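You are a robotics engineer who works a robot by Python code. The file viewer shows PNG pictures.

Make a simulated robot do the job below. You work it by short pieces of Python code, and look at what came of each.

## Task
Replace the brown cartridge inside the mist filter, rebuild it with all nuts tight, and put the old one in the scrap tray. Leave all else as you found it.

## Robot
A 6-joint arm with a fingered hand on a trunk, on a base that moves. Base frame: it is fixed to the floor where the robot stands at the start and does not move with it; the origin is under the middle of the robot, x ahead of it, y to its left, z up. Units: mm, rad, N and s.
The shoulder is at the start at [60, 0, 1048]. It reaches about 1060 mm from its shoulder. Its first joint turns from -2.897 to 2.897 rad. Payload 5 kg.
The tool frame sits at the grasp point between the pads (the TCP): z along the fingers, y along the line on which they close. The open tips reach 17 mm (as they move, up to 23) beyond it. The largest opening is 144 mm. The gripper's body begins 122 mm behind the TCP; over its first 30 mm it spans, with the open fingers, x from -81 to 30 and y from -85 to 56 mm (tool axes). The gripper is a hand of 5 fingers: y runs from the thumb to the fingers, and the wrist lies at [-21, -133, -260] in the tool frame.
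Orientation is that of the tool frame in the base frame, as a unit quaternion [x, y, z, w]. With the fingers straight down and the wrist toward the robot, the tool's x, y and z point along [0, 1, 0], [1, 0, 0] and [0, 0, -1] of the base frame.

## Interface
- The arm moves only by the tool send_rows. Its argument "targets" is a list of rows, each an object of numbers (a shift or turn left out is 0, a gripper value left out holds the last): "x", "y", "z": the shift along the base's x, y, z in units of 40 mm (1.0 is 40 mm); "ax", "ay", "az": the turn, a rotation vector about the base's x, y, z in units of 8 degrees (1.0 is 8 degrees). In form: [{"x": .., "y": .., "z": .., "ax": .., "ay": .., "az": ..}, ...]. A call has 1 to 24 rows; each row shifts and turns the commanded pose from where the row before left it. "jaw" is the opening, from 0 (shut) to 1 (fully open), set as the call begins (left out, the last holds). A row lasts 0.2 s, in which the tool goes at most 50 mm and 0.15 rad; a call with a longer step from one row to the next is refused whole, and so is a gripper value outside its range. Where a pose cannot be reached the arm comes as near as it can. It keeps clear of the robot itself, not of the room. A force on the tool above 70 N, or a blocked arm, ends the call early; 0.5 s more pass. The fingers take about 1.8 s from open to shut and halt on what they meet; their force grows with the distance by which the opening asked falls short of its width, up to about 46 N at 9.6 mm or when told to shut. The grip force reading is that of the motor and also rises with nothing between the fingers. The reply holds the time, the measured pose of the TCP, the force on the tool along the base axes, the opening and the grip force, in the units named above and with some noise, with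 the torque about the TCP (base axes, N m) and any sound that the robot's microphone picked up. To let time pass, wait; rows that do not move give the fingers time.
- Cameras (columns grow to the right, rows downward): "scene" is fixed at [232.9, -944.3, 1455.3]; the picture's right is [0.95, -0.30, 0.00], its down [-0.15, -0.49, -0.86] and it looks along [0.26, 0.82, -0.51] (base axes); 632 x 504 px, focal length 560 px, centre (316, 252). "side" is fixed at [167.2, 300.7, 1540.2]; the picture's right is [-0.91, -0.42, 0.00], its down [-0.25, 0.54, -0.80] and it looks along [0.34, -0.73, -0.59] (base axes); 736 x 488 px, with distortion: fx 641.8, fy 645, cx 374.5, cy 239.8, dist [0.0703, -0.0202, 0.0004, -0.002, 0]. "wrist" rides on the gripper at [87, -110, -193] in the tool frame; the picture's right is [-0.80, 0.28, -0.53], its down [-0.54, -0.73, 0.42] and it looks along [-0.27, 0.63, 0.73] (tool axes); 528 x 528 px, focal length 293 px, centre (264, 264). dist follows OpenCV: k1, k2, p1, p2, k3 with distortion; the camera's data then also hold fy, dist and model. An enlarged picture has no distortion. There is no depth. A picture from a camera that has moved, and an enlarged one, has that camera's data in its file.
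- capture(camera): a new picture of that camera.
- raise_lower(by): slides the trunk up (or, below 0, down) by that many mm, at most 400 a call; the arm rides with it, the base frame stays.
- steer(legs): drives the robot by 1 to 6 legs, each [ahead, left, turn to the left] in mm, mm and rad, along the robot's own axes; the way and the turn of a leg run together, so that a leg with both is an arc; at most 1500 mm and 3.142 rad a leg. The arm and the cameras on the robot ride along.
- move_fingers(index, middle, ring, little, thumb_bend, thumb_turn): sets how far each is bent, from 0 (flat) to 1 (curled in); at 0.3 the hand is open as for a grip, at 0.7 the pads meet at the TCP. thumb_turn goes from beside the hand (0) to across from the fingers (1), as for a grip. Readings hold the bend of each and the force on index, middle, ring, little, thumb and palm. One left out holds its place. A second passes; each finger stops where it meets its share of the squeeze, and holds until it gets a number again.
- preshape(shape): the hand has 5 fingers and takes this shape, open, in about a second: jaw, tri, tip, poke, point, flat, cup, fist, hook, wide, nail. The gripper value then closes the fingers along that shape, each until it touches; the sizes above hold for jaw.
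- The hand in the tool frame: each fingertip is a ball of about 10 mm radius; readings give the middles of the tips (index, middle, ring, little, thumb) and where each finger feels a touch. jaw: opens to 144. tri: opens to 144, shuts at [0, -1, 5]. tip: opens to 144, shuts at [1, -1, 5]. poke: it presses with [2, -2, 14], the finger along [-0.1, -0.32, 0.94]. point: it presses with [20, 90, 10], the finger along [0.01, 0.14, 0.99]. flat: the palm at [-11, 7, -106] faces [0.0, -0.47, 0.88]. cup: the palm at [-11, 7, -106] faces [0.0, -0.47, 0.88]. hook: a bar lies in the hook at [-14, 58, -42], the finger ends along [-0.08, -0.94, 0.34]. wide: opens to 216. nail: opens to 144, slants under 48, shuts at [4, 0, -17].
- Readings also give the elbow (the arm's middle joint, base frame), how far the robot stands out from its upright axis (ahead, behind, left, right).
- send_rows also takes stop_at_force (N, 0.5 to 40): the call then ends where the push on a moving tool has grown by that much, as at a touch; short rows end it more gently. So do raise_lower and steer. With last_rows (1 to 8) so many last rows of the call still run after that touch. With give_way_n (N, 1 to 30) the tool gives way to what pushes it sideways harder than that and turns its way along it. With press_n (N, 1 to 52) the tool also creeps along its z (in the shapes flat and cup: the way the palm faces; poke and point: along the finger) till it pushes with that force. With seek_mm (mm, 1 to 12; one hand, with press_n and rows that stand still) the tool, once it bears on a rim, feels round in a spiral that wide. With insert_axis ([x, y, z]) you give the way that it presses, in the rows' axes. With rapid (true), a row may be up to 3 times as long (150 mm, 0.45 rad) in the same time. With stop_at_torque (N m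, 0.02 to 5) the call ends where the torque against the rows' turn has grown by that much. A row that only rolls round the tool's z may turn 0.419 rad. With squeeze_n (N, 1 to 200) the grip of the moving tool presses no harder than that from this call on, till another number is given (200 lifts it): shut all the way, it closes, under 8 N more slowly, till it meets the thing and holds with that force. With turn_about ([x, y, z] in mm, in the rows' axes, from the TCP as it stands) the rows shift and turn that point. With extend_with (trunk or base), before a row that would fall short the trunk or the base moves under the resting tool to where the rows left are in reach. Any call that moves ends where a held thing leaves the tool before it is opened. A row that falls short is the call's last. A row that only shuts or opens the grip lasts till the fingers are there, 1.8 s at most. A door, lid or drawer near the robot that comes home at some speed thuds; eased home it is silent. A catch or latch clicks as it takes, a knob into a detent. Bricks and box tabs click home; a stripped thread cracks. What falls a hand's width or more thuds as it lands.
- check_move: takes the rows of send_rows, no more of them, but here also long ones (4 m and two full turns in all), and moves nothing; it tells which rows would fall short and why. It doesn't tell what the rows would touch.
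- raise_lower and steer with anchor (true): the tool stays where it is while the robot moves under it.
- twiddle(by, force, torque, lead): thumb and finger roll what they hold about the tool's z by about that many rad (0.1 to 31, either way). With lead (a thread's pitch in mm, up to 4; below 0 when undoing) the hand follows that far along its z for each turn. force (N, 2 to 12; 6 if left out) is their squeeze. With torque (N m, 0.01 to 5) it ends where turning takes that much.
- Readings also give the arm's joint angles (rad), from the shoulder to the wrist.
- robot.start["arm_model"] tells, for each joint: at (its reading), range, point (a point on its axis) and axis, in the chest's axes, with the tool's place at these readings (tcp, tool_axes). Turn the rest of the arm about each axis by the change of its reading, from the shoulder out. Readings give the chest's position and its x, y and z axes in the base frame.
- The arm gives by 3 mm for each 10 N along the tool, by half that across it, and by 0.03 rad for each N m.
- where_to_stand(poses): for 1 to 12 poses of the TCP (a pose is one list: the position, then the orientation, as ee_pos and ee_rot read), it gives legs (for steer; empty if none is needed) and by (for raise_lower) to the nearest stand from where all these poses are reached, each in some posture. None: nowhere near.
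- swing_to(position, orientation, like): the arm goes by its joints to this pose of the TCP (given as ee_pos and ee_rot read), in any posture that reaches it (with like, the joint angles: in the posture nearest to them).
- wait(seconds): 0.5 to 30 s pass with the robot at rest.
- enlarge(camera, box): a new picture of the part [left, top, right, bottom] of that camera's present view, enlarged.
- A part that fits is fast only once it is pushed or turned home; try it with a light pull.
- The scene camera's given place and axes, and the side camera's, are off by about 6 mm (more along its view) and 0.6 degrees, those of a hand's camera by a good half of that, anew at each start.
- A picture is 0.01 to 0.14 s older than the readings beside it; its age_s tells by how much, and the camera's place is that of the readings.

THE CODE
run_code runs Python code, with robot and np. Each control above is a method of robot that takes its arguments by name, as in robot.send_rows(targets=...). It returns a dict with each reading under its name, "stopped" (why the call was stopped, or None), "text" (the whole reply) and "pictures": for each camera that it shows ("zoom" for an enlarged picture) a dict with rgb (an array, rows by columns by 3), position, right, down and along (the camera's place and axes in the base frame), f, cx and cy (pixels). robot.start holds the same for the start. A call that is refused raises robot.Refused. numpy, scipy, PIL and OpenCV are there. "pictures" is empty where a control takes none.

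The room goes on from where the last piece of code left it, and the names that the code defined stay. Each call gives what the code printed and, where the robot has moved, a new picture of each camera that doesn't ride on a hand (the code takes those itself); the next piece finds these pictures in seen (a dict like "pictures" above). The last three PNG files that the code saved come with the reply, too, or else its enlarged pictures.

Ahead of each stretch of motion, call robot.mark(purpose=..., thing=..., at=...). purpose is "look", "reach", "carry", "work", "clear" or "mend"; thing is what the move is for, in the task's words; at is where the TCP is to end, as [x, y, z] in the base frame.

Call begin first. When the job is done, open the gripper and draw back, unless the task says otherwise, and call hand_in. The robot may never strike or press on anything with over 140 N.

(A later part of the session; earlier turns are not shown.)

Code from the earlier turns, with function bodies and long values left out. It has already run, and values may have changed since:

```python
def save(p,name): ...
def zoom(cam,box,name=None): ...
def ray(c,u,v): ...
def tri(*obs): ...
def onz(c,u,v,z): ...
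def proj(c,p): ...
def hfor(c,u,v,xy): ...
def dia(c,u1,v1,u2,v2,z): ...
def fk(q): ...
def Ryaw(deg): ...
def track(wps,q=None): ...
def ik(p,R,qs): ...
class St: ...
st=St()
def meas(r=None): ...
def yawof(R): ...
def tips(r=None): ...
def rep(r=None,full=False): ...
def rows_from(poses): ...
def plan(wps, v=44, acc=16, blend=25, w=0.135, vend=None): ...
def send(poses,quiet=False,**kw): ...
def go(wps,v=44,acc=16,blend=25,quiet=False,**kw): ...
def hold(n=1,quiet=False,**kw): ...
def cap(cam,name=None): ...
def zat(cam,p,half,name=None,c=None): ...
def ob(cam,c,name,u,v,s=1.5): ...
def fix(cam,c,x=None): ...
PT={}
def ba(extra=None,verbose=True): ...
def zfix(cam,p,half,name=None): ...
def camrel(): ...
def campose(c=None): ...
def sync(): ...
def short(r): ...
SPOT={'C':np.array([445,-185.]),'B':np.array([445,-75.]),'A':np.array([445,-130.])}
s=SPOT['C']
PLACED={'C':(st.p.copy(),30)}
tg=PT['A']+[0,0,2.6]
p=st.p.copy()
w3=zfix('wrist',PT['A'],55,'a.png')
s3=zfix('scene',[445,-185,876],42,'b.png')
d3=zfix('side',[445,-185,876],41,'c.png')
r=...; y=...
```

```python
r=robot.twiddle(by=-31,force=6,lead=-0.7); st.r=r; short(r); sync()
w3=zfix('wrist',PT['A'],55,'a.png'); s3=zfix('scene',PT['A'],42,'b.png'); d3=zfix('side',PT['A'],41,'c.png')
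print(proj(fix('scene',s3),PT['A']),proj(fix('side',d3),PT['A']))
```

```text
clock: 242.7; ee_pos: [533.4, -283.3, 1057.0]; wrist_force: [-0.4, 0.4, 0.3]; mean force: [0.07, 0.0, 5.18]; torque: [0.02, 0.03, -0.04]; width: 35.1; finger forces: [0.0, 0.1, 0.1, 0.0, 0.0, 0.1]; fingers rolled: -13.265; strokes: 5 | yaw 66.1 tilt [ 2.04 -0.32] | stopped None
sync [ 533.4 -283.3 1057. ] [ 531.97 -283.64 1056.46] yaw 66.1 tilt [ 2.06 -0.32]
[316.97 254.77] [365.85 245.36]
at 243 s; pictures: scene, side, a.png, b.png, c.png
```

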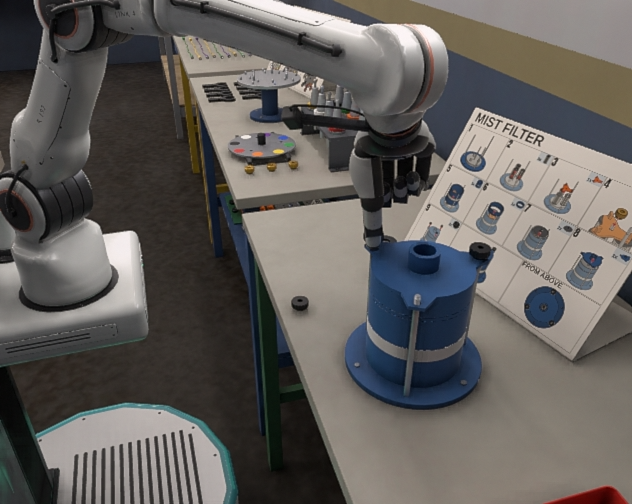

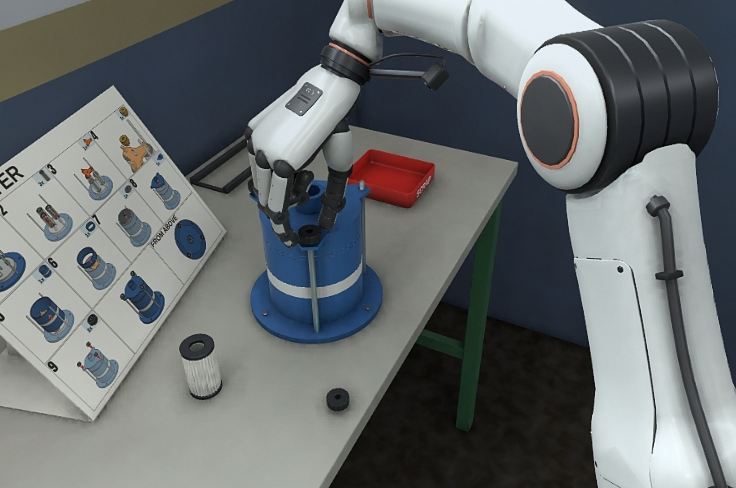

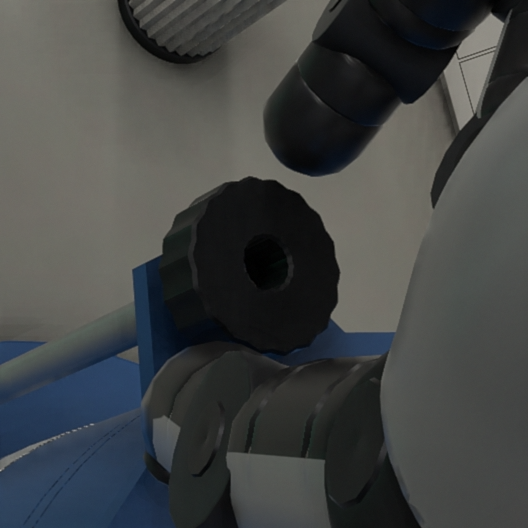

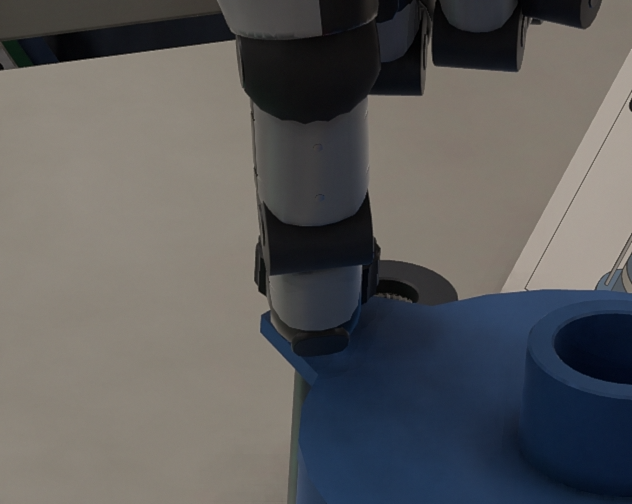

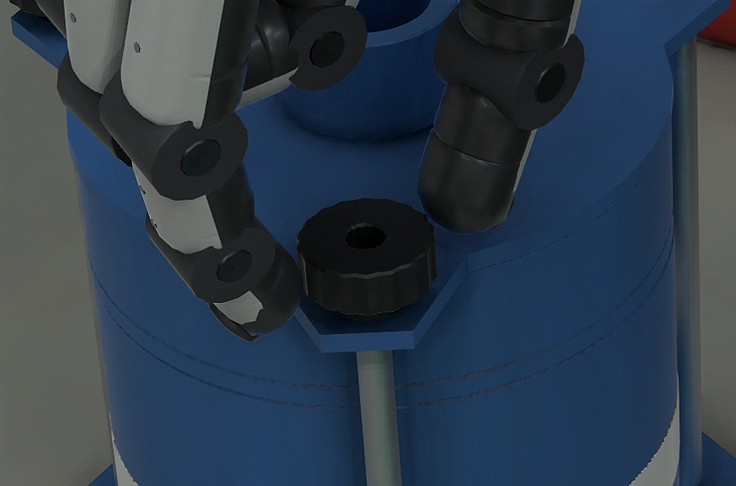

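```python
def rollposes(y0,y1,p0,p1,w=13.0):
    # eased roll about the vertical; the small shift is made in the slow first and last rows
    L=abs(y1-y0); n=2
    while True:
        steps=np.array([min(w,4.5*(k+0.8),4.5*(n-k-0.2)) for k in range(n)])
        if steps.sum()>=L: break
        n+=1
    ys=y0+np.sign(y1-y0)*np.cumsum(steps)*L/steps.sum()
    p0=np.array(p0,float);p1=np.array(p1,float)
    return [((p0+p1)/2 if k<n-1 else p1,Ryaw(y)) for k,y in enumerate(ys)]
def line(r):
    p,R=meas(r); print('  t=%.1f'%r['clock'],p,'yaw %.1f'%yawof(R),'F',r['wrist_force'],'T',r['torque'],'w',r['width'],'ff',r['finger forces'][0],r['finger forces'][4],r['stopped'] or '')
OPEN=0.235
def wind(y1,p1=None,jaw=OPEN):
    p1=st.p.copy() if p1 is None else np.array(p1,float)
    r=send([(st.p.copy(),st.R.copy())]+rollposes(yawof(st.R),y1,st.p,p1,w=16),quiet=True,jaw=jaw); line(r); return r
def turn(y1,dz,sq=12,w=13,**kw):
    r=send([(st.p.copy(),st.R.copy())]+rollposes(yawof(st.R),y1,st.p,st.p+[0,0,dz],w=w),quiet=True,jaw=0,squeeze_n=sq,**kw); line(r); return r
print(tri((fix('wrist',w3),269,263),(fix('side',d3),365,236)))
cA=np.array([PT['A'][0]-0.3,PT['A'][1],1051.2])
ps=plan([(cA,55)],v=10,acc=6)
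sp,sR=st.p.copy(),st.R.copy(); 
test=ps+rollposes(55,-95,cA,cA,w=16)
print(robot.check_move(targets=rows_from(test))['text'])
```

```text
(array([ 532.82, -285.04, 1049.66]), [0.3564729449927044, 0.35647294499277365])
every row is in reach
fingertips at the last pose, as now bent (base frame): [[530.0, -312.0, 1045.0], [521.0, -277.0, 1118.0], [499.0, -271.0, 1129.0], [483.0, -268.0, 1138.0], [535.0, -256.0, 1046.0]]
at 243 s; pictures: scene, side
```

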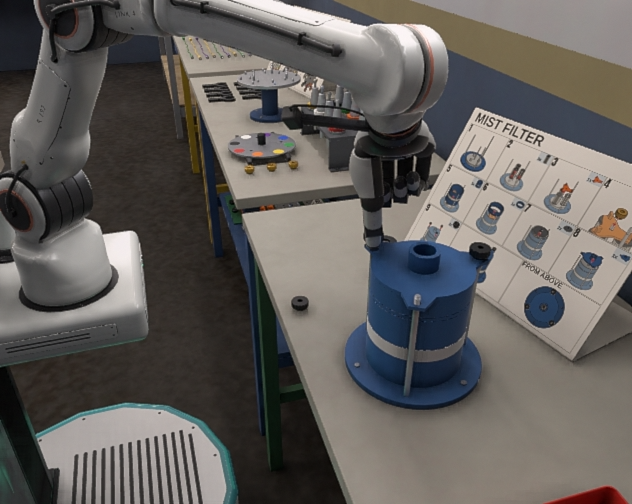

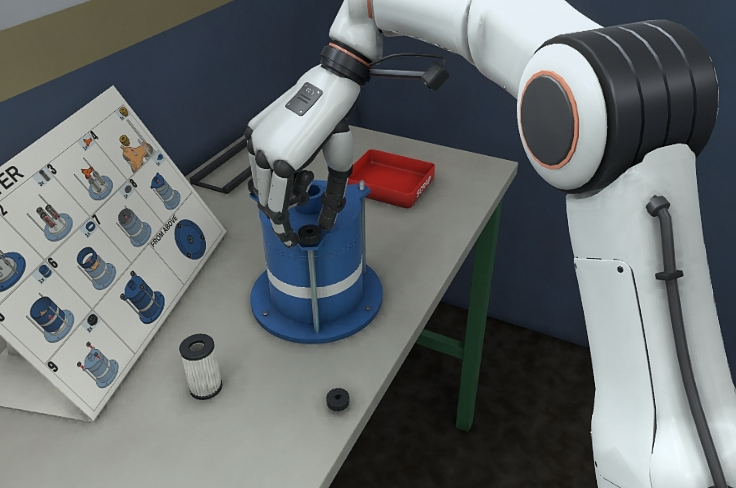

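```python
cA=np.array([PT['A'][0]-0.3,PT['A'][1],1051.8])
ps=plan([(cA,55)],v=10,acc=6)
r=send(ps+rollposes(55,-95,cA,cA,w=16),quiet=True,jaw=0.25); line(r)
w3=zfix('wrist',PT['A'],55,'a.png')
r=turn(50,0.5); print(r['text'])
w4=zfix('wrist',PT['A'],55,'b.png'); d3=zfix('side',PT['A'],41,'c.png')
```

```text
t=246.8 [ 532.4 -284.3 1052.6] yaw -95.2 F [0.8, 0.4, -0.1] T [-0.05, 0.01, -0.01] w 35.1 ff 0.1 0.0 
  t=251.0 [ 533.5 -283.8 1053.4] yaw 50.1 F [-0.1, -1.2, -0.7] T [-0.01, -0.03, -0.04] w 24.7 ff 9.1 11.0 
clock: 251.0
ee_pos: [533.5, -283.8, 1053.4]
ee_rot: [0.341, 0.94, 0.0, 0.003]
wrist_force: [-0.1, -1.2, -0.7]
torque: [-0.01, -0.03, -0.04]
width: 24.7
finger_force: 12.2
shape: tip
bend: [0.63, 1.0, 1.0, 1.0, 0.63, 1.0]
finger forces: [9.1, 0.1, 0.0, 0.1, 11.0, 0.1]
fingertips: [[0.7, 22.5, 6.0], [-11.9, -3.2, -83.9], [-35.8, -6.1, -92.6], [-52.7, -7.7, -100.3], [0.5, -23.0, 3.6]]
touch: [[-0.1, 14.8, 6.2], -, -, -, [0.7, -14.1, 3.1]]
joint angles: [0.782, 0.346, 0.0, 1.452, 0.124, 1.724, -2.311]
elbow: [170.3, -113.6, 1365.4]
joints allow a turn about the tool's z of: [3.84, -0.524]
trunk travel left (down, up): [-457.0, 133.0]
robot x, y, heading: [0.0, 1.3, 0.001]
stands out: [621.0, 319.0, 319.0, 463.0]
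chest position: [0.3, -0.9, 1048.2]
chest axes: [[1.0, 0.0, -0.0009], [0.0, 1.0, 0.0008], [0.0009, -0.0008, 1.0]]
at 251 s; pictures: scene, side, a.png, b.png, c.png
```

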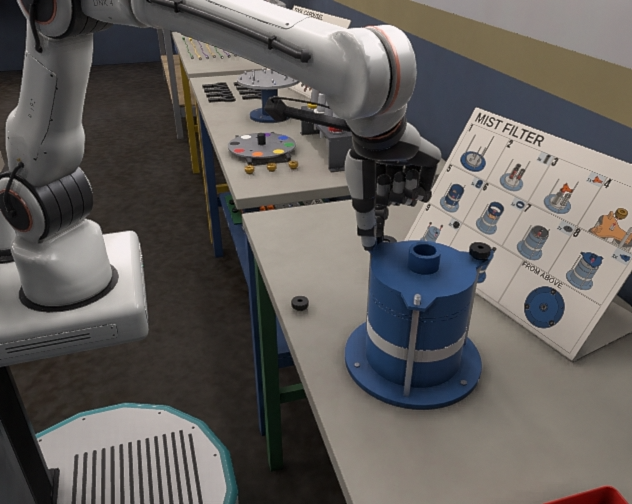

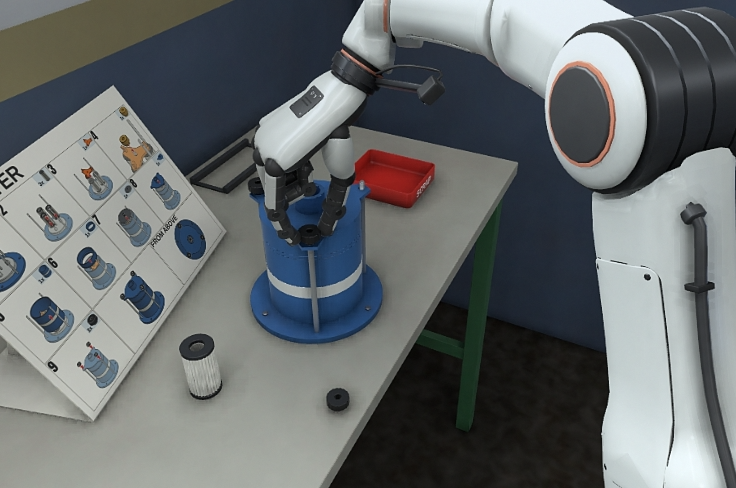

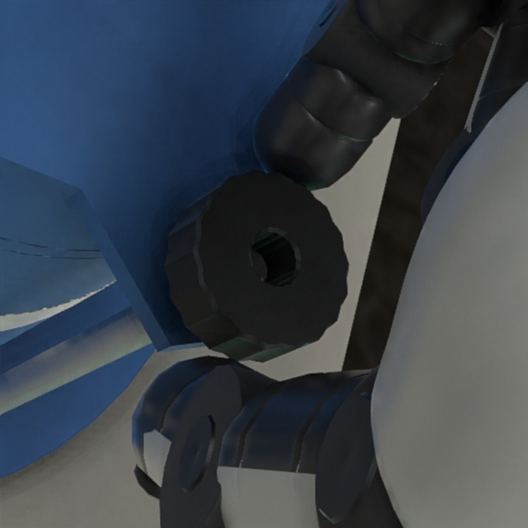

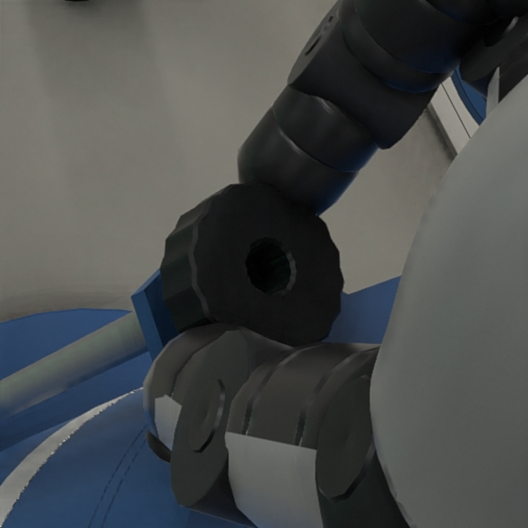

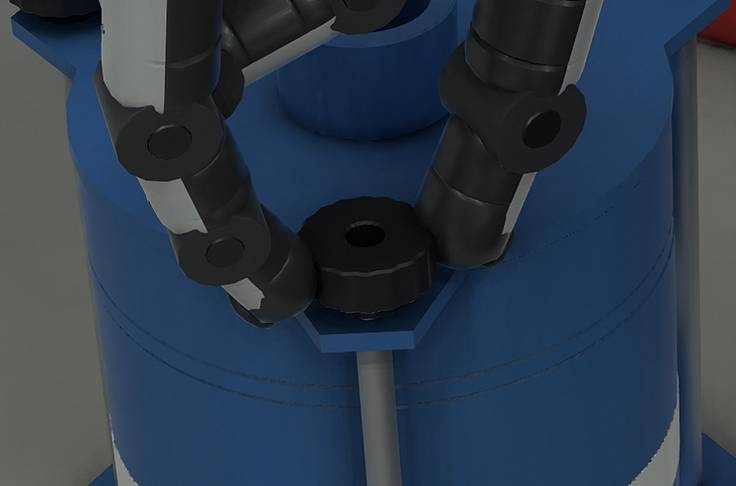

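```python
wind(-95,st.p+[0,0,-0.7]); turn(50,0.5)
wind(-95); turn(50,0.5)
r=go([(st.p+[0,0,12],None)],v=4,acc=3,stop_at_force=5); short(r)
w4=zfix('wrist',PT['A'],55,'b.png'); d3=zfix('side',PT['A'],41,'c.png')
```

```text
t=255.4 [ 532.8 -283.8 1050.6] yaw -95.0 F [0.3, 1.0, 0.2] T [0.02, 0.02, 0.01] w 33.7 ff 0.0 0.0 
  t=259.9 [ 532.3 -283.6 1051.4] yaw 50.0 F [-0.4, -2.0, -0.1] T [0.04, -0.04, -0.03] w 24.6 ff 9.5 10.9 
  t=264.3 [ 532.6 -283.3 1051.9] yaw -95.0 F [-0.2, 0.1, -0.6] T [0.01, -0.02, -0.01] w 34.7 ff 0.0 0.1 
  t=268.6 [ 533.1 -285.5 1052.3] yaw 49.9 F [1.0, 0.7, 0.2] T [-0.02, -0.01, 0.01] w 25.4 ff 11.0 10.4 
t=269.8 pos [ 530.8 -285.1 1064. ] cmd [ 532.46 -284.51 1064.6 ] yaw 49.9 tilt [ 0.03 -0.25] F [-0.4, 0.6, -0.7] T [0.0, -0.01, 0.02] w 25.4 ff [10.7, 0.1, 0.0, 0.0, 10.7, 0.1]  
clock: 269.8; ee_pos: [530.8, -285.1, 1064.0]; wrist_force: [-0.4, 0.6, -0.7]; torque: [0.0, -0.01, 0.02]; width: 25.4; finger forces: [10.7, 0.1, 0.0, 0.0, 10.7, 0.1]; touch: [[0.3, 14.1, 4.5], -, -, -, [1.1, -14.4, 4.1]]; joints allow a turn about the tool's z of: [3.84, -0.524] | yaw 49.9 tilt [ 0.03 -0.25] | stopped None
at 270 s; pictures: scene, side, b.png, c.png
```

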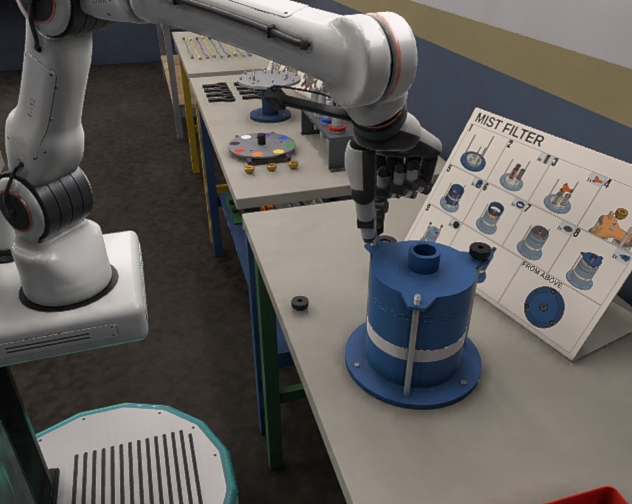

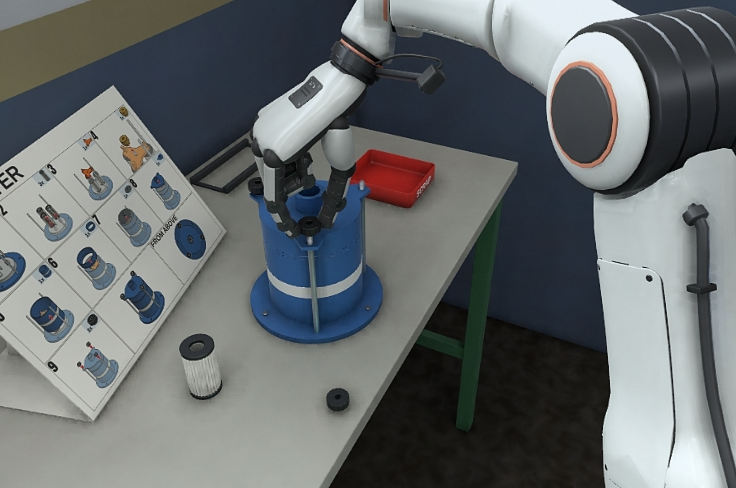

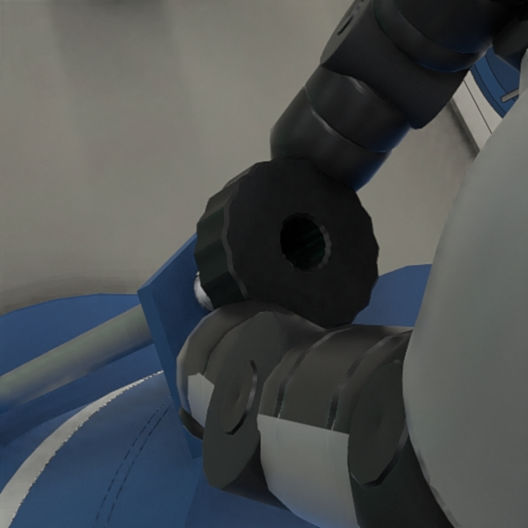

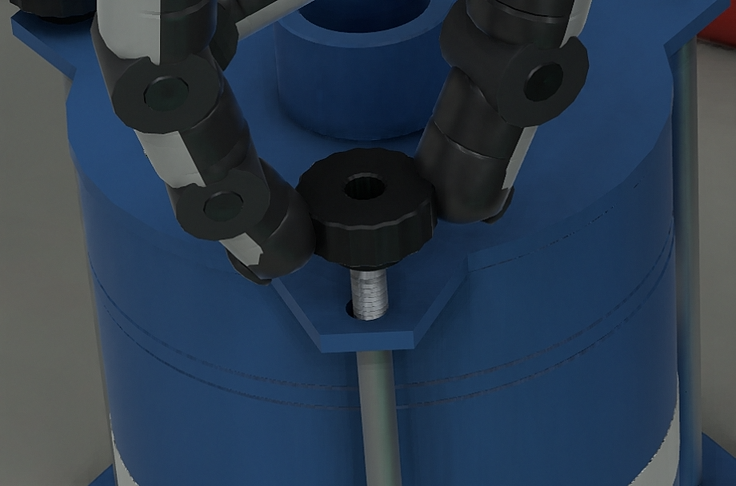

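```python
s=SPOT['A']
robot.mark(purpose='carry',thing='second lid nut',at=[445,-130,877])
p=st.p.copy()
go([(p+[0,0,18],None),((s[0]+10,s[1]-20,1075),32),((s[0],s[1],960),30),((s[0],s[1],882),30)],blend=[10,70,40])
r=go([((s[0],s[1],871),30)],v=2.5,acc=2.5,stop_at_force=2.5); short(r)
PLACED['A']=(st.p.copy(),30)
w4=zfix('wrist',st.p,55,'b.png'); d3=zfix('side',st.p,41,'c.png')
B_=(663,-364,1050)
track([(B_,y) for y in (-40,-80,-95,-105,-115,-40,20,30,40,50)],np.array(st.r['joint angles']))
```

```text
t=272.3 pos [ 444.3 -129.7  881.4] cmd [ 445. -130.  882.] yaw 29.8 tilt [0.16 0.04] F [-0.1, 0.4, 0.3] T [-0.01, 0.01, -0.01] w 25.5 ff [10.7, 0.0, 0.1, 0.0, 10.7, 0.0]  
t=273.6 pos [ 445.2 -129.3  878. ] cmd [ 445.2 -129.3  878. ] yaw 29.7 tilt [ 0.35 -0.07] F [0.3, -0.9, 1.6] T [-0.01, -0.03, -0.04] w 25.8 ff [12.4, 0.0, 0.1, 0.0, 10.7, 0.1] STOP: stopped in row 4: the force on the tool changed by as much as was asked; the commanded pose now lies on the row's line, as far along as the tool got
clock: 273.6; ee_pos: [445.2, -129.3, 878.0]; wrist_force: [0.3, -0.9, 1.6]; torque: [-0.01, -0.03, -0.04]; width: 25.8; finger forces: [12.4, 0.0, 0.1, 0.0, 10.7, 0.1]; touch: [[1.0, 15.2, 6.7], -, -, -, [1.4, -15.8, 4.7]]; joints allow a turn about the tool's z of: [0.524, -1.222]; stopped in row 4: the force on the tool changed by as much as was asked; the commanded pose now lies on the row's line, as far along as the tool got | yaw 29.7 tilt [ 0.35 -0.07] | stopped stopped in row 4: the force on the tool changed by as much as was asked; the commanded pose now lies on the row's line, as far along as the tool got
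[ 663. -364. 1050.] -40 [ 0.54  0.36  0.    1.44 -0.36  0.83  0.02] err 0.0 elbow [ 198.  -83. 1364.] 
[ 663. -364. 1050.] -80 [ 0.4   0.48  0.    1.27 -0.96  1.28  0.84] err 0.0 elbow [ 241.  -76. 1344.] 
[ 663. -364. 1050.] -95 [ 0.37  0.58  0.    1.12 -1.1   1.55  0.96] err 0.0 elbow [ 269.  -81. 1323.] 
[ 663. -364. 1050.] -105 [ 0.36  0.66  0.    0.99 -1.19  1.75  1.  ] err 0.0 elbow [ 291.  -86. 1303.] 
[ 663. -364. 1050.] -115 [ 0.35  0.76  0.    0.83 -1.29  1.97  1.  ] err 0.0 elbow [ 314.  -93. 1277.] 
[ 663. -364. 1050.] -40 [ 0.54  0.36  0.    1.44 -0.36  0.83  0.02] err 0.0 elbow [ 198.  -83. 1364.] 
[ 663. -364. 1050.] 20 [ 0.72  0.62  0.    1.06  0.2   1.41 -1.63] err 0.0 elbow [ 236. -156. 1313.] 
[ 663. -364. 1050.] 30 [ 0.73  0.71  0.    0.91  0.15  1.61 -1.82] err 0.0 elbow [ 252. -174. 1290.] 
[ 663. -364. 1050.] 40 [ 0.74  0.82  0.    0.72  0.06  1.83 -2.02] err 0.0 elbow [ 271. -192. 1259.] 
[ 663. -364. 1050.] 50 [ 0.73  1.01  0.    0.38 -0.09  2.15 -2.24] err 0.0 elbow [ 298. -214. 1201.]
at 274 s; pictures: scene, side, b.png, c.png
```

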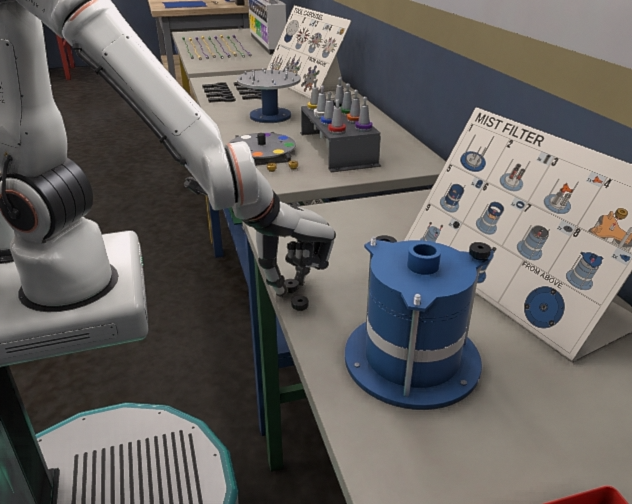

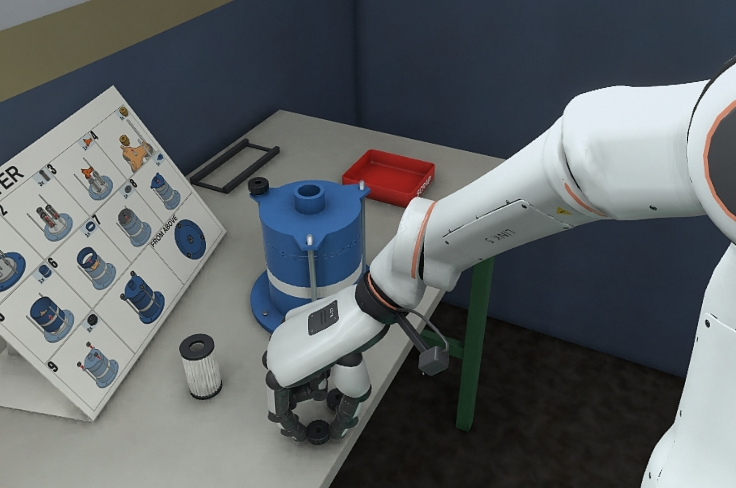

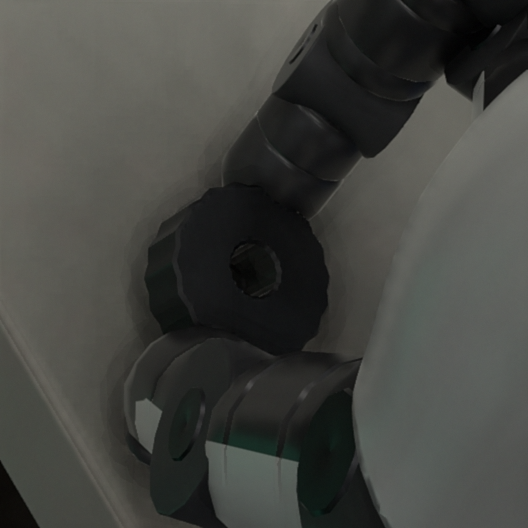

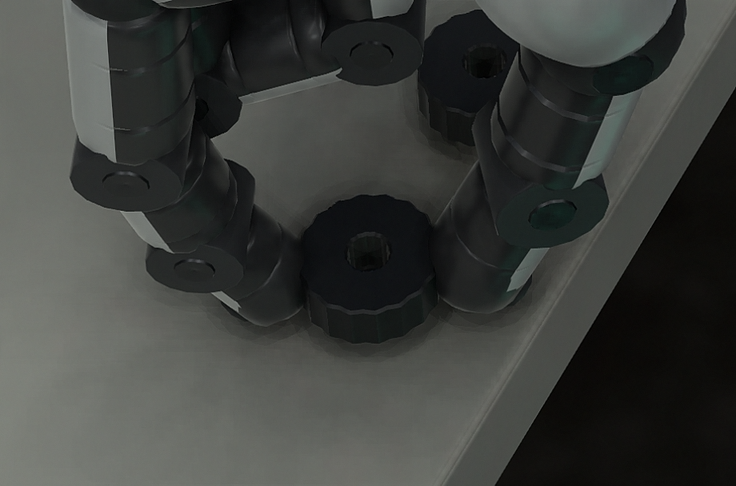

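```python
robot.mark(purpose='clear',thing='second lid nut',at=[445,-130,900])
hold(1,jaw=0.31)
tg=PT['B']+[0,0,2.8]
robot.mark(purpose='reach',thing='far lid nut of the mist filter',at=[663,-364,1051])
p=st.p.copy()
go([((p[0],p[1],960),27),((p[0]+30,p[1]-30,1100),-15),((tg[0],tg[1],1100),-105),((tg[0],tg[1],1066),-118)],blend=[40,70,25])
go([(tg,-118)],v=8,acc=5)
print(campose()[0])
w3=zfix('wrist',PT['B'],55,'a.png'); s3=zfix('scene',[445,-130,876],42,'b.png'); d3=zfix('side',[445,-130,876],41,'c.png')
print(proj(fix('wrist',w3),PT['B']))
```

```text
t=275.1 pos [ 444.7 -129.2  877.7] cmd [ 445.2 -129.3  878. ] yaw 29.7 tilt [ 0.2  -0.12] F [-0.5, 0.2, 0.1] T [0.0, 0.01, -0.03] w 51.6 ff [0.0, 0.1, 0.0, 0.0, 0.3, 0.0]  
t=280.3 pos [ 663.8 -364.6 1064. ] cmd [ 663.22 -363.71 1066.  ] yaw -118.4 tilt [-0.25 -0.05] F [-0.3, -0.8, 0.4] T [0.0, -0.02, -0.01] w 43.3 ff [0.0, 0.0, 0.1, 0.1, 0.0, 0.0]  
t=281.3 pos [ 664.  -364.6 1048.5] cmd [ 663.22 -363.71 1050.58] yaw -118.0 tilt [-0.47 -0.  ] F [-0.3, 0.5, -0.1] T [0.0, 0.01, -0.02] w 43.3 ff [0.0, 0.0, 0.0, 0.0, 0.0, 0.1]  
[ 662.25 -365.86 1047.8 ]
[265.92 266.02]
at 281 s; pictures: scene, side, a.png, b.png, c.png
```

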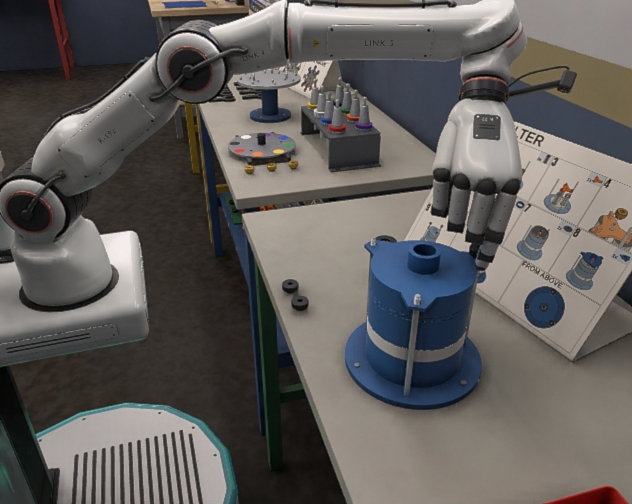

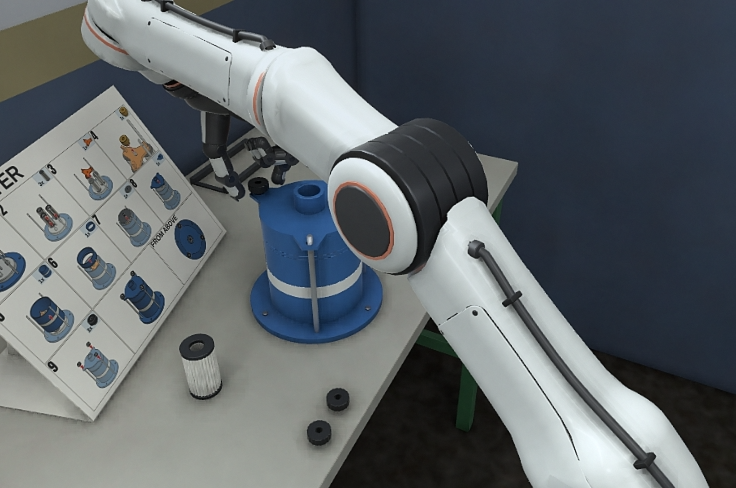

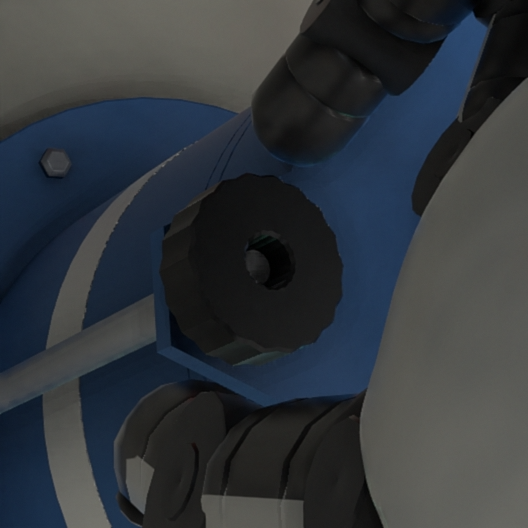

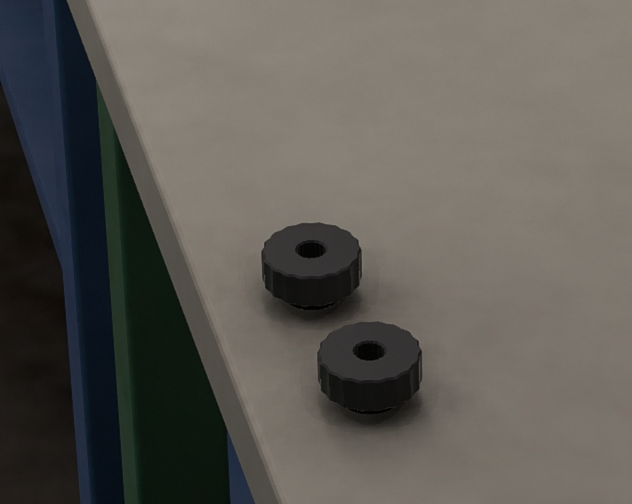

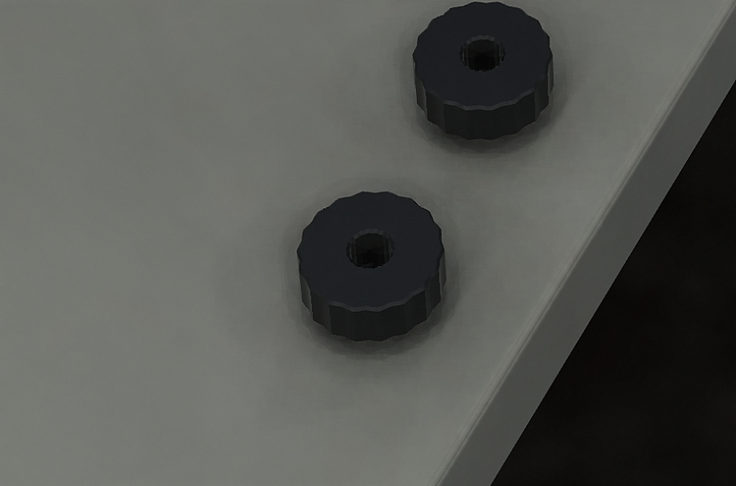

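```python
ob('wrist',w3,'B',270,260,4); ob('scene',s3,'nA',311,249); ob('side',d3,'nA',370,249)
print('nut A on table',tri((fix('scene',s3),311,249),(fix('side',d3),370,249)))
def trim(g=0.8,show=True):
    p1,R1=meas(); p2,R2=campose(); e=(p1+p2)/2-st.p; st.p=st.p+g*e
    if show: print('trim',e)
trim()
robot.mark(purpose='work',thing='far lid nut of the mist filter',at=[663,-364,1054])
cB=np.array([PT['B'][0],PT['B'][1],1050.6])
r=send([(cB,st.R.copy())]*4+rollposes(-118,32,cB,cB+[0,0,0.5],w=12),quiet=True,jaw=0,squeeze_n=25,stop_at_torque=0.15); line(r); short(r)
s3=zfix('scene',PT['B'],42,'b.png'); d3=zfix('side',PT['B'],41,'c.png')
print(proj(fix('scene',s3),PT['B']),proj(fix('side',d3),PT['B']))
```

```text
nut A on table (array([ 443.6 , -128.29,  876.63]), [0.11390972850686942, 0.11390972850700216])
trim [-0.1  -1.51 -2.43]
  t=285.5 [ 663.9 -363.7 1050.7] yaw 31.6 F [0.6, -1.5, 1.1] T [0.02, -0.05, -0.03] w 21.6 ff 24.0 24.1 
clock: 285.5; ee_pos: [663.9, -363.7, 1050.7]; wrist_force: [0.6, -1.5, 1.1]; torque: [0.02, -0.05, -0.03]; width: 21.6; finger forces: [24.0, 0.0, 0.0, 0.0, 24.1, 0.1]; touch: [[0.3, 13.8, 6.3], -, -, -, [1.1, -14.2, 4.0]]; joints allow a turn about the tool's z of: [2.793, -0.349] | yaw 31.6 tilt [ 0.56 -0.18] | stopped None
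[315.64 251.32] [366.28 244.53]
at 286 s; pictures: scene, side, b.png, c.png
```

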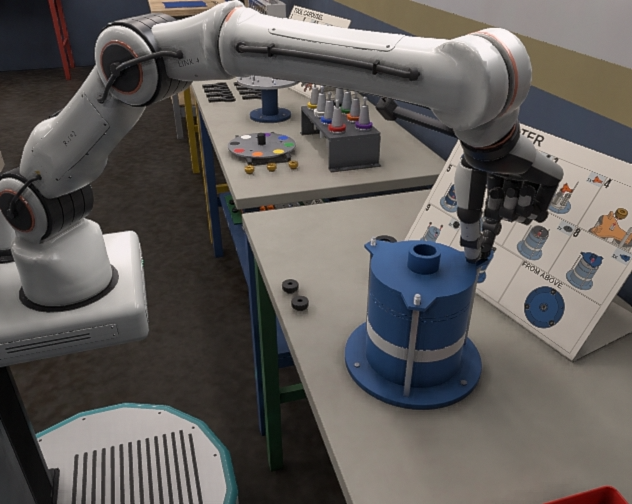

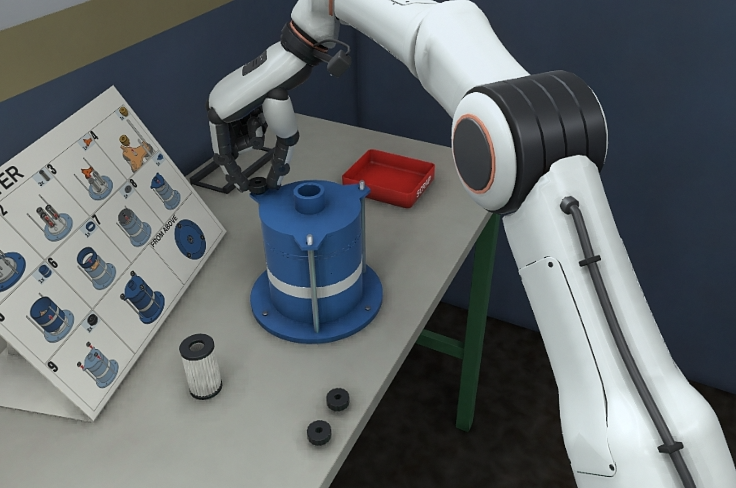

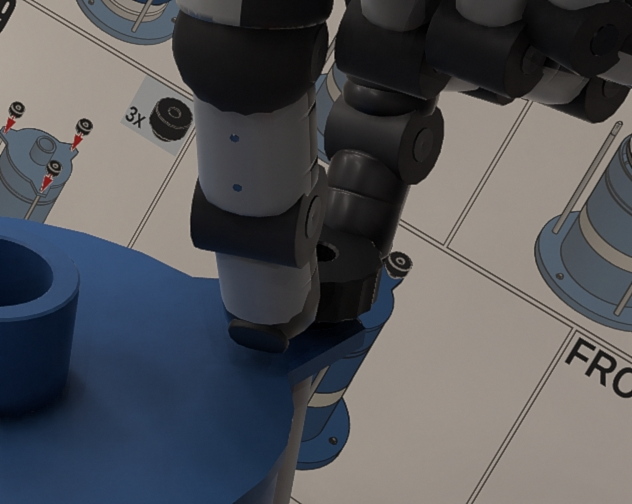

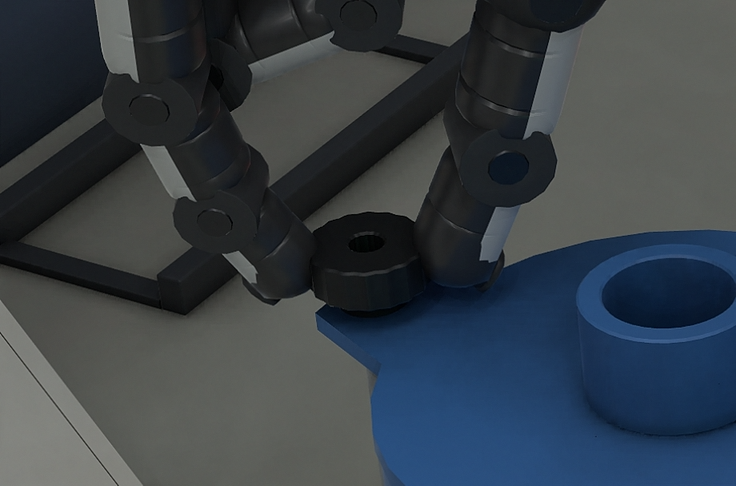

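```python
for k in range(7):
    wind(-118,st.p+[0,0,-0.25]); r=turn(32,0.5)
    if r['stopped'] or np.linalg.norm(r['wrist_force'])>8: break
else:
    r=go([(st.p+[0,0,13],None)],v=4,acc=3,stop_at_force=5); short(r)
w4=zfix('wrist',PT['B'],55,'b.png'); d3=zfix('side',PT['B'],41,'c.png')
```

```text
t=289.9 [ 663.4 -363.1 1051.4] yaw -118.2 F [0.4, -0.5, 0.8] T [0.0, 0.0, -0.01] w 34.8 ff 0.0 0.0 
  t=293.9 [ 663.8 -363.2 1050.2] yaw 31.9 F [2.0, -0.2, -0.4] T [-0.02, -0.02, -0.04] w 24.6 ff 11.4 9.7 
  t=298.2 [ 663.1 -363.4 1052.1] yaw -118.2 F [-0.3, 0.2, 0.2] T [0.01, -0.03, 0.0] w 36.8 ff 0.0 0.0 
  t=302.0 [ 662.2 -364.8 1051.5] yaw 31.4 F [-2.0, -1.2, 0.3] T [0.0, -0.02, -0.04] w 27.2 ff 8.7 10.7 
  t=305.9 [ 664.  -363.8 1051.3] yaw -118.2 F [-0.8, -0.7, -0.5] T [-0.02, 0.0, 0.0] w 35.6 ff 0.0 0.0 
  t=310.2 [ 662.7 -363.6 1051.9] yaw 31.6 F [2.2, 0.8, 0.8] T [0.02, -0.03, -0.03] w 25.1 ff 11.5 9.7 
  t=314.5 [ 663.9 -363.2 1051.3] yaw -118.2 F [0.2, 0.8, 0.2] T [-0.01, 0.0, -0.04] w 34.2 ff 0.0 0.0 
  t=318.5 [ 665.1 -363.8 1052.5] yaw 32.2 F [1.3, -1.9, 0.9] T [-0.03, 0.0, -0.04] w 20.9 ff 11.0 11.8 
  t=322.8 [ 664.9 -363.5 1052.2] yaw -118.1 F [-0.4, -0.4, -0.9] T [-0.01, 0.03, 0.02] w 34.6 ff 0.0 0.2 
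  t=327.1 [ 663.3 -363.4 1052.3] yaw 31.7 F [1.1, -2.9, 0.2] T [-0.02, -0.06, -0.03] w 26.4 ff 9.3 10.5 
  t=331.9 [ 663.  -363.  1051.6] yaw -118.0 F [-0.5, 0.4, 0.4] T [0.02, -0.02, 0.0] w 35.8 ff 0.1 0.0 
  t=335.9 [ 662.7 -363.9 1053.9] yaw 31.8 F [1.1, -2.7, -0.4] T [-0.05, -0.04, 0.0] w 25.8 ff 9.1 10.2 
  t=340.5 [ 663.3 -364.2 1052.4] yaw -117.7 F [0.0, 0.2, 0.2] T [0.0, -0.01, 0.0] w 35.9 ff 0.0 0.1 
  t=344.5 [ 663.4 -363.8 1053.2] yaw 31.8 F [-2.2, -0.6, 0.2] T [-0.03, 0.06, 0.02] w 24.7 ff 9.1 11.2 
t=346.0 pos [ 662.9 -363.9 1064.9] cmd [ 663.22 -363.71 1065.85] yaw 31.8 tilt [ 0.1  -0.06] F [1.0, -0.9, 0.3] T [0.0, 0.01, 0.01] w 24.9 ff [10.1, 0.0, 0.0, 0.0, 10.1, 0.1]  
clock: 346.0; ee_pos: [662.9, -363.9, 1064.9]; wrist_force: [1.0, -0.9, 0.3]; torque: [0.0, 0.01, 0.01]; width: 24.9; finger forces: [10.1, 0.0, 0.0, 0.0, 10.1, 0.1]; touch: [[-0.7, 14.9, 5.0], -, -, -, [2.1, -13.3, 3.7]]; joints allow a turn about the tool's z of: [2.793, -0.175] | yaw 31.8 tilt [ 0.1  -0.06] | stopped None
at 346 s; pictures: scene, side, b.png, c.png
```

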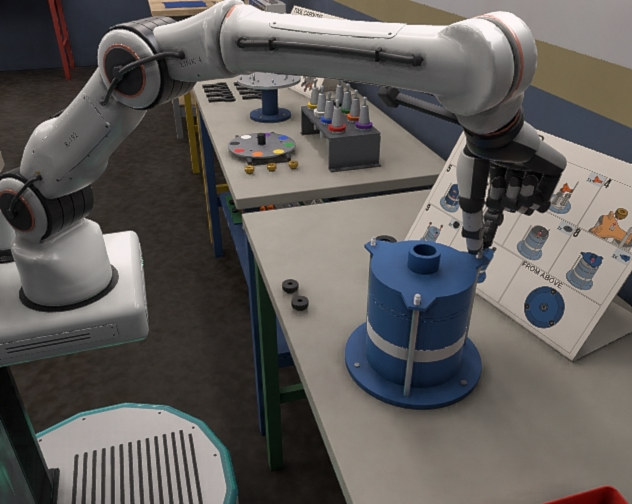

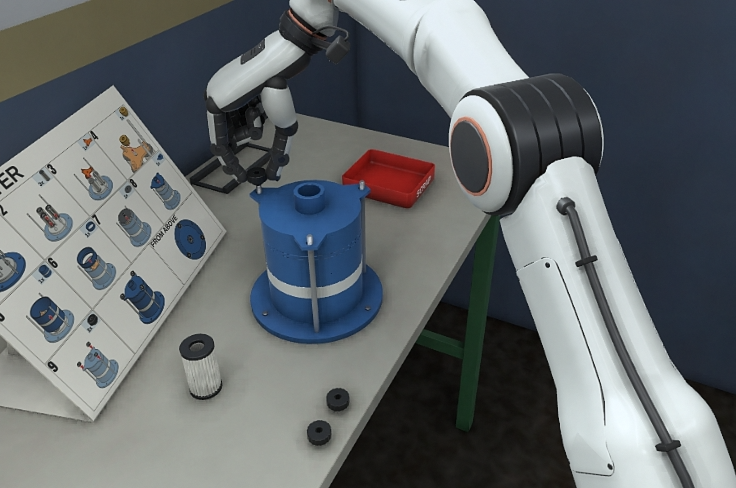

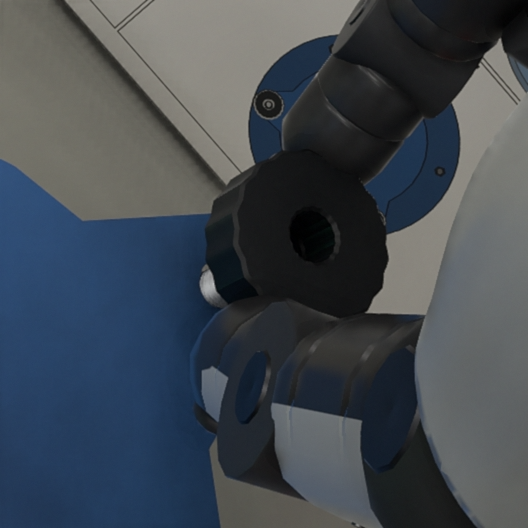

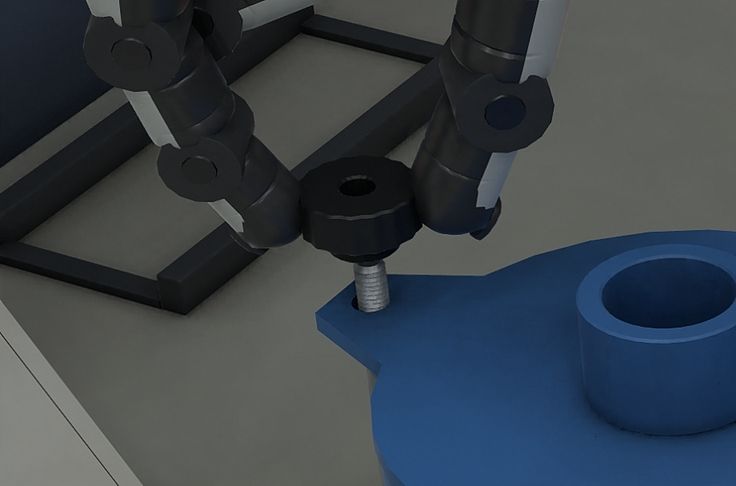

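```python
s=SPOT['B']
robot.mark(purpose='carry',thing='third lid nut',at=[445,-75,877])
p=st.p.copy()
go([(p+[0,0,28],None),((520,-170,1090),30),((s[0],s[1],1000),30),((s[0],s[1],882),30)],blend=[15,70,50])
r=go([((s[0],s[1],871),30)],v=2.5,acc=2.5,stop_at_force=2.5); short(r)
PLACED['B']=(st.p.copy(),30)
d3=zfix('side',st.p,41,'c.png')
w4=zfix('wrist',st.p,55,'b.png')
s4=zfix('scene',PT['noz'],70,'a.png')
```

```text
t=350.1 pos [444.7 -75.4 883.6] cmd [445. -75. 882.] yaw 30.0 tilt [ 0.14 -0.21] F [-0.8, -0.3, -0.5] T [0.01, 0.03, -0.01] w 25.7 ff [10.1, 0.0, 0.0, 0.0, 10.1, 0.0]  
t=351.5 pos [445.9 -74.2 877.7] cmd [445.9 -74.2 877.7] yaw 30.0 tilt [ 0.14 -0.21] F [-0.3, -0.9, 1.0] T [0.02, -0.02, 0.0] w 26.1 ff [12.1, 0.0, 0.0, 0.0, 10.5, 0.0] STOP: stopped in row 4: the force on the tool changed by as much as was asked; the commanded pose now lies on the row's line, as far along as the tool got
clock: 351.5; ee_pos: [445.9, -74.2, 877.7]; wrist_force: [-0.3, -0.9, 1.0]; torque: [0.02, -0.02, 0.0]; width: 26.1; finger forces: [12.1, 0.0, 0.0, 0.0, 10.5, 0.0]; touch: [[-0.6, 15.9, 7.5], -, -, -, [1.2, -13.8, 3.8]]; joints allow a turn about the tool's z of: [0.349, -1.396]; stopped in row 4: the force on the tool changed by as much as was asked; the commanded pose now lies on the row's line, as far along as the tool got | yaw 30.0 tilt [ 0.14 -0.21] | stopped stopped in row 4: the force on the tool changed by as much as was asked; the commanded pose now lies on the row's line, as far along as the tool got
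at 351 s; pictures: scene, side, c.png, b.png, a.png
```

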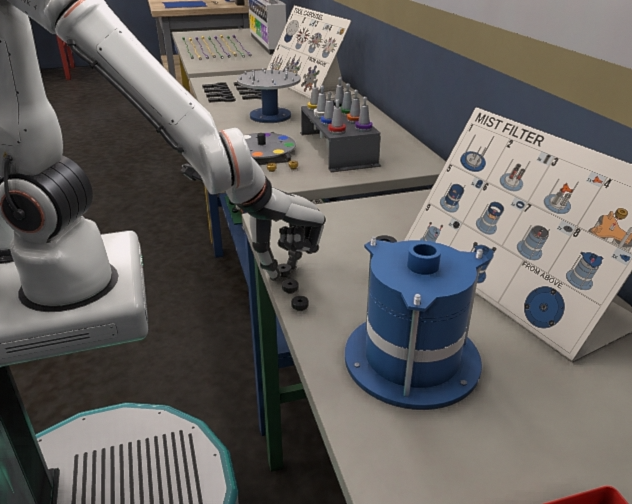

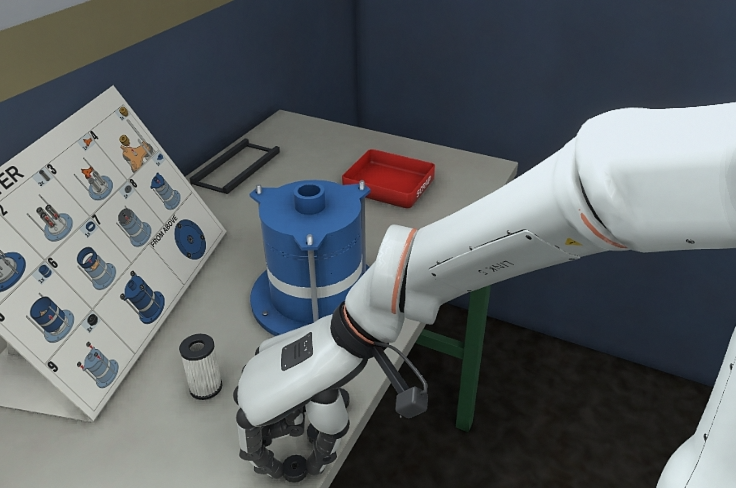

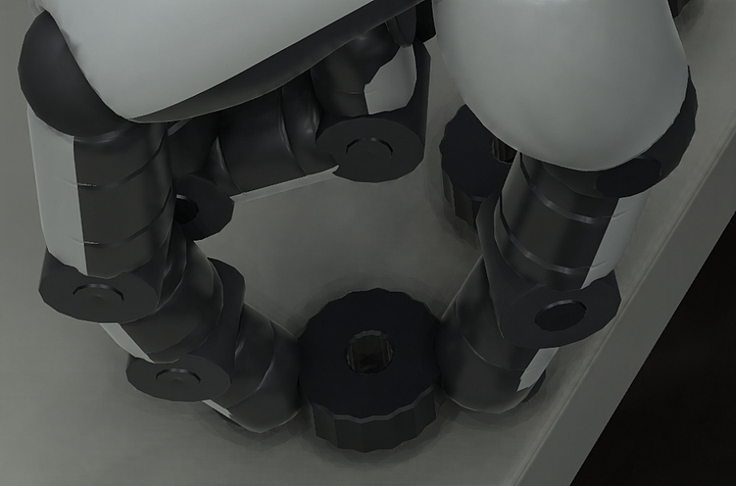

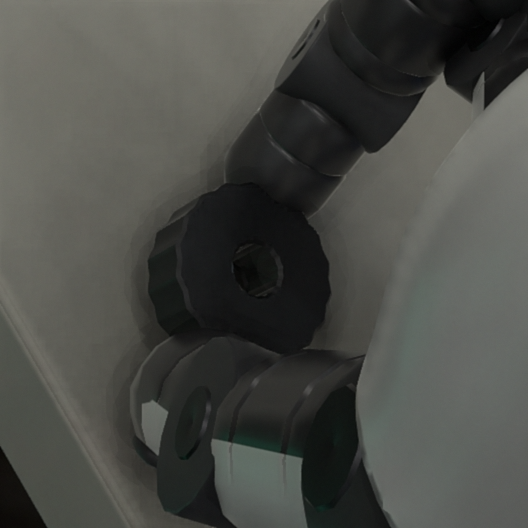

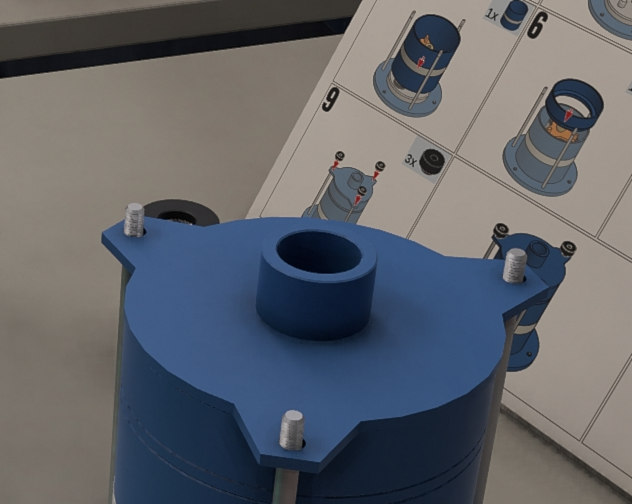

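```python
ob('scene',s4,'noz',319,251,2)
robot.mark(purpose='clear',thing='third lid nut',at=[445,-75,900])
hold(1,jaw=0.31)
robot.mark(purpose='reach',thing='lid of the mist filter',at=[575,-361,1052])
p=st.p.copy(); N=PT['noz']
go([((p[0],p[1],960),27),((p[0]+25,p[1]-50,1105),5),((N[0],N[1],1100),-33)],blend=[40,70])
st.r=robot.preshape(shape='tri'); rep(); print(st.r['fingertips']); trim()
w5=zfix('wrist',N,110,'a.png'); s5=zfix('scene',[445,-75,876],42,'b.png'); d5=zfix('side',[445,-75,876],41,'c.png')
print(proj(fix('wrist',w5),N))
```

```text
t=353.0 pos [446.1 -74.2 877.9] cmd [445.9 -74.2 877.7] yaw 30.0 tilt [ 0.3  -0.17] F [-1.1, -0.4, 2.0] T [0.08, -0.1, 0.01] w 50.4 ff [2.4, 0.1, 0.0, 0.0, 0.1, 0.0]  
t=356.8 pos [ 575.  -362.8 1099.3] cmd [ 574.88 -361.4  1100.  ] yaw -32.9 tilt [-0.2  -0.11] F [-1.0, 0.1, 1.5] T [-0.01, -0.04, 0.01] w 45.0 ff [0.0, 0.1, 0.1, 0.0, 0.0, 0.0]  
t=357.7 pos [ 575.1 -362.8 1099.2] cmd [ 574.88 -361.4  1100.  ] yaw -32.9 tilt [-0.2  -0.11] F [0.2, -0.2, 0.2] T [-0.03, -0.03, 0.04] w 134.7 ff [0.1, 0.1, 0.0, 0.1, 0.0, 0.0]  
[[11.4, 77.5, 5.8], [-13.9, 76.4, 5.7], [-36.0, -9.6, -78.1], [-52.3, -12.7, -88.2], [0.4, -81.7, 3.3]]
trim [ 0.28 -2.17 -0.98]
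[264.77 262.98]
at 360 s; pictures: scene, side, a.png, b.png, c.png
```

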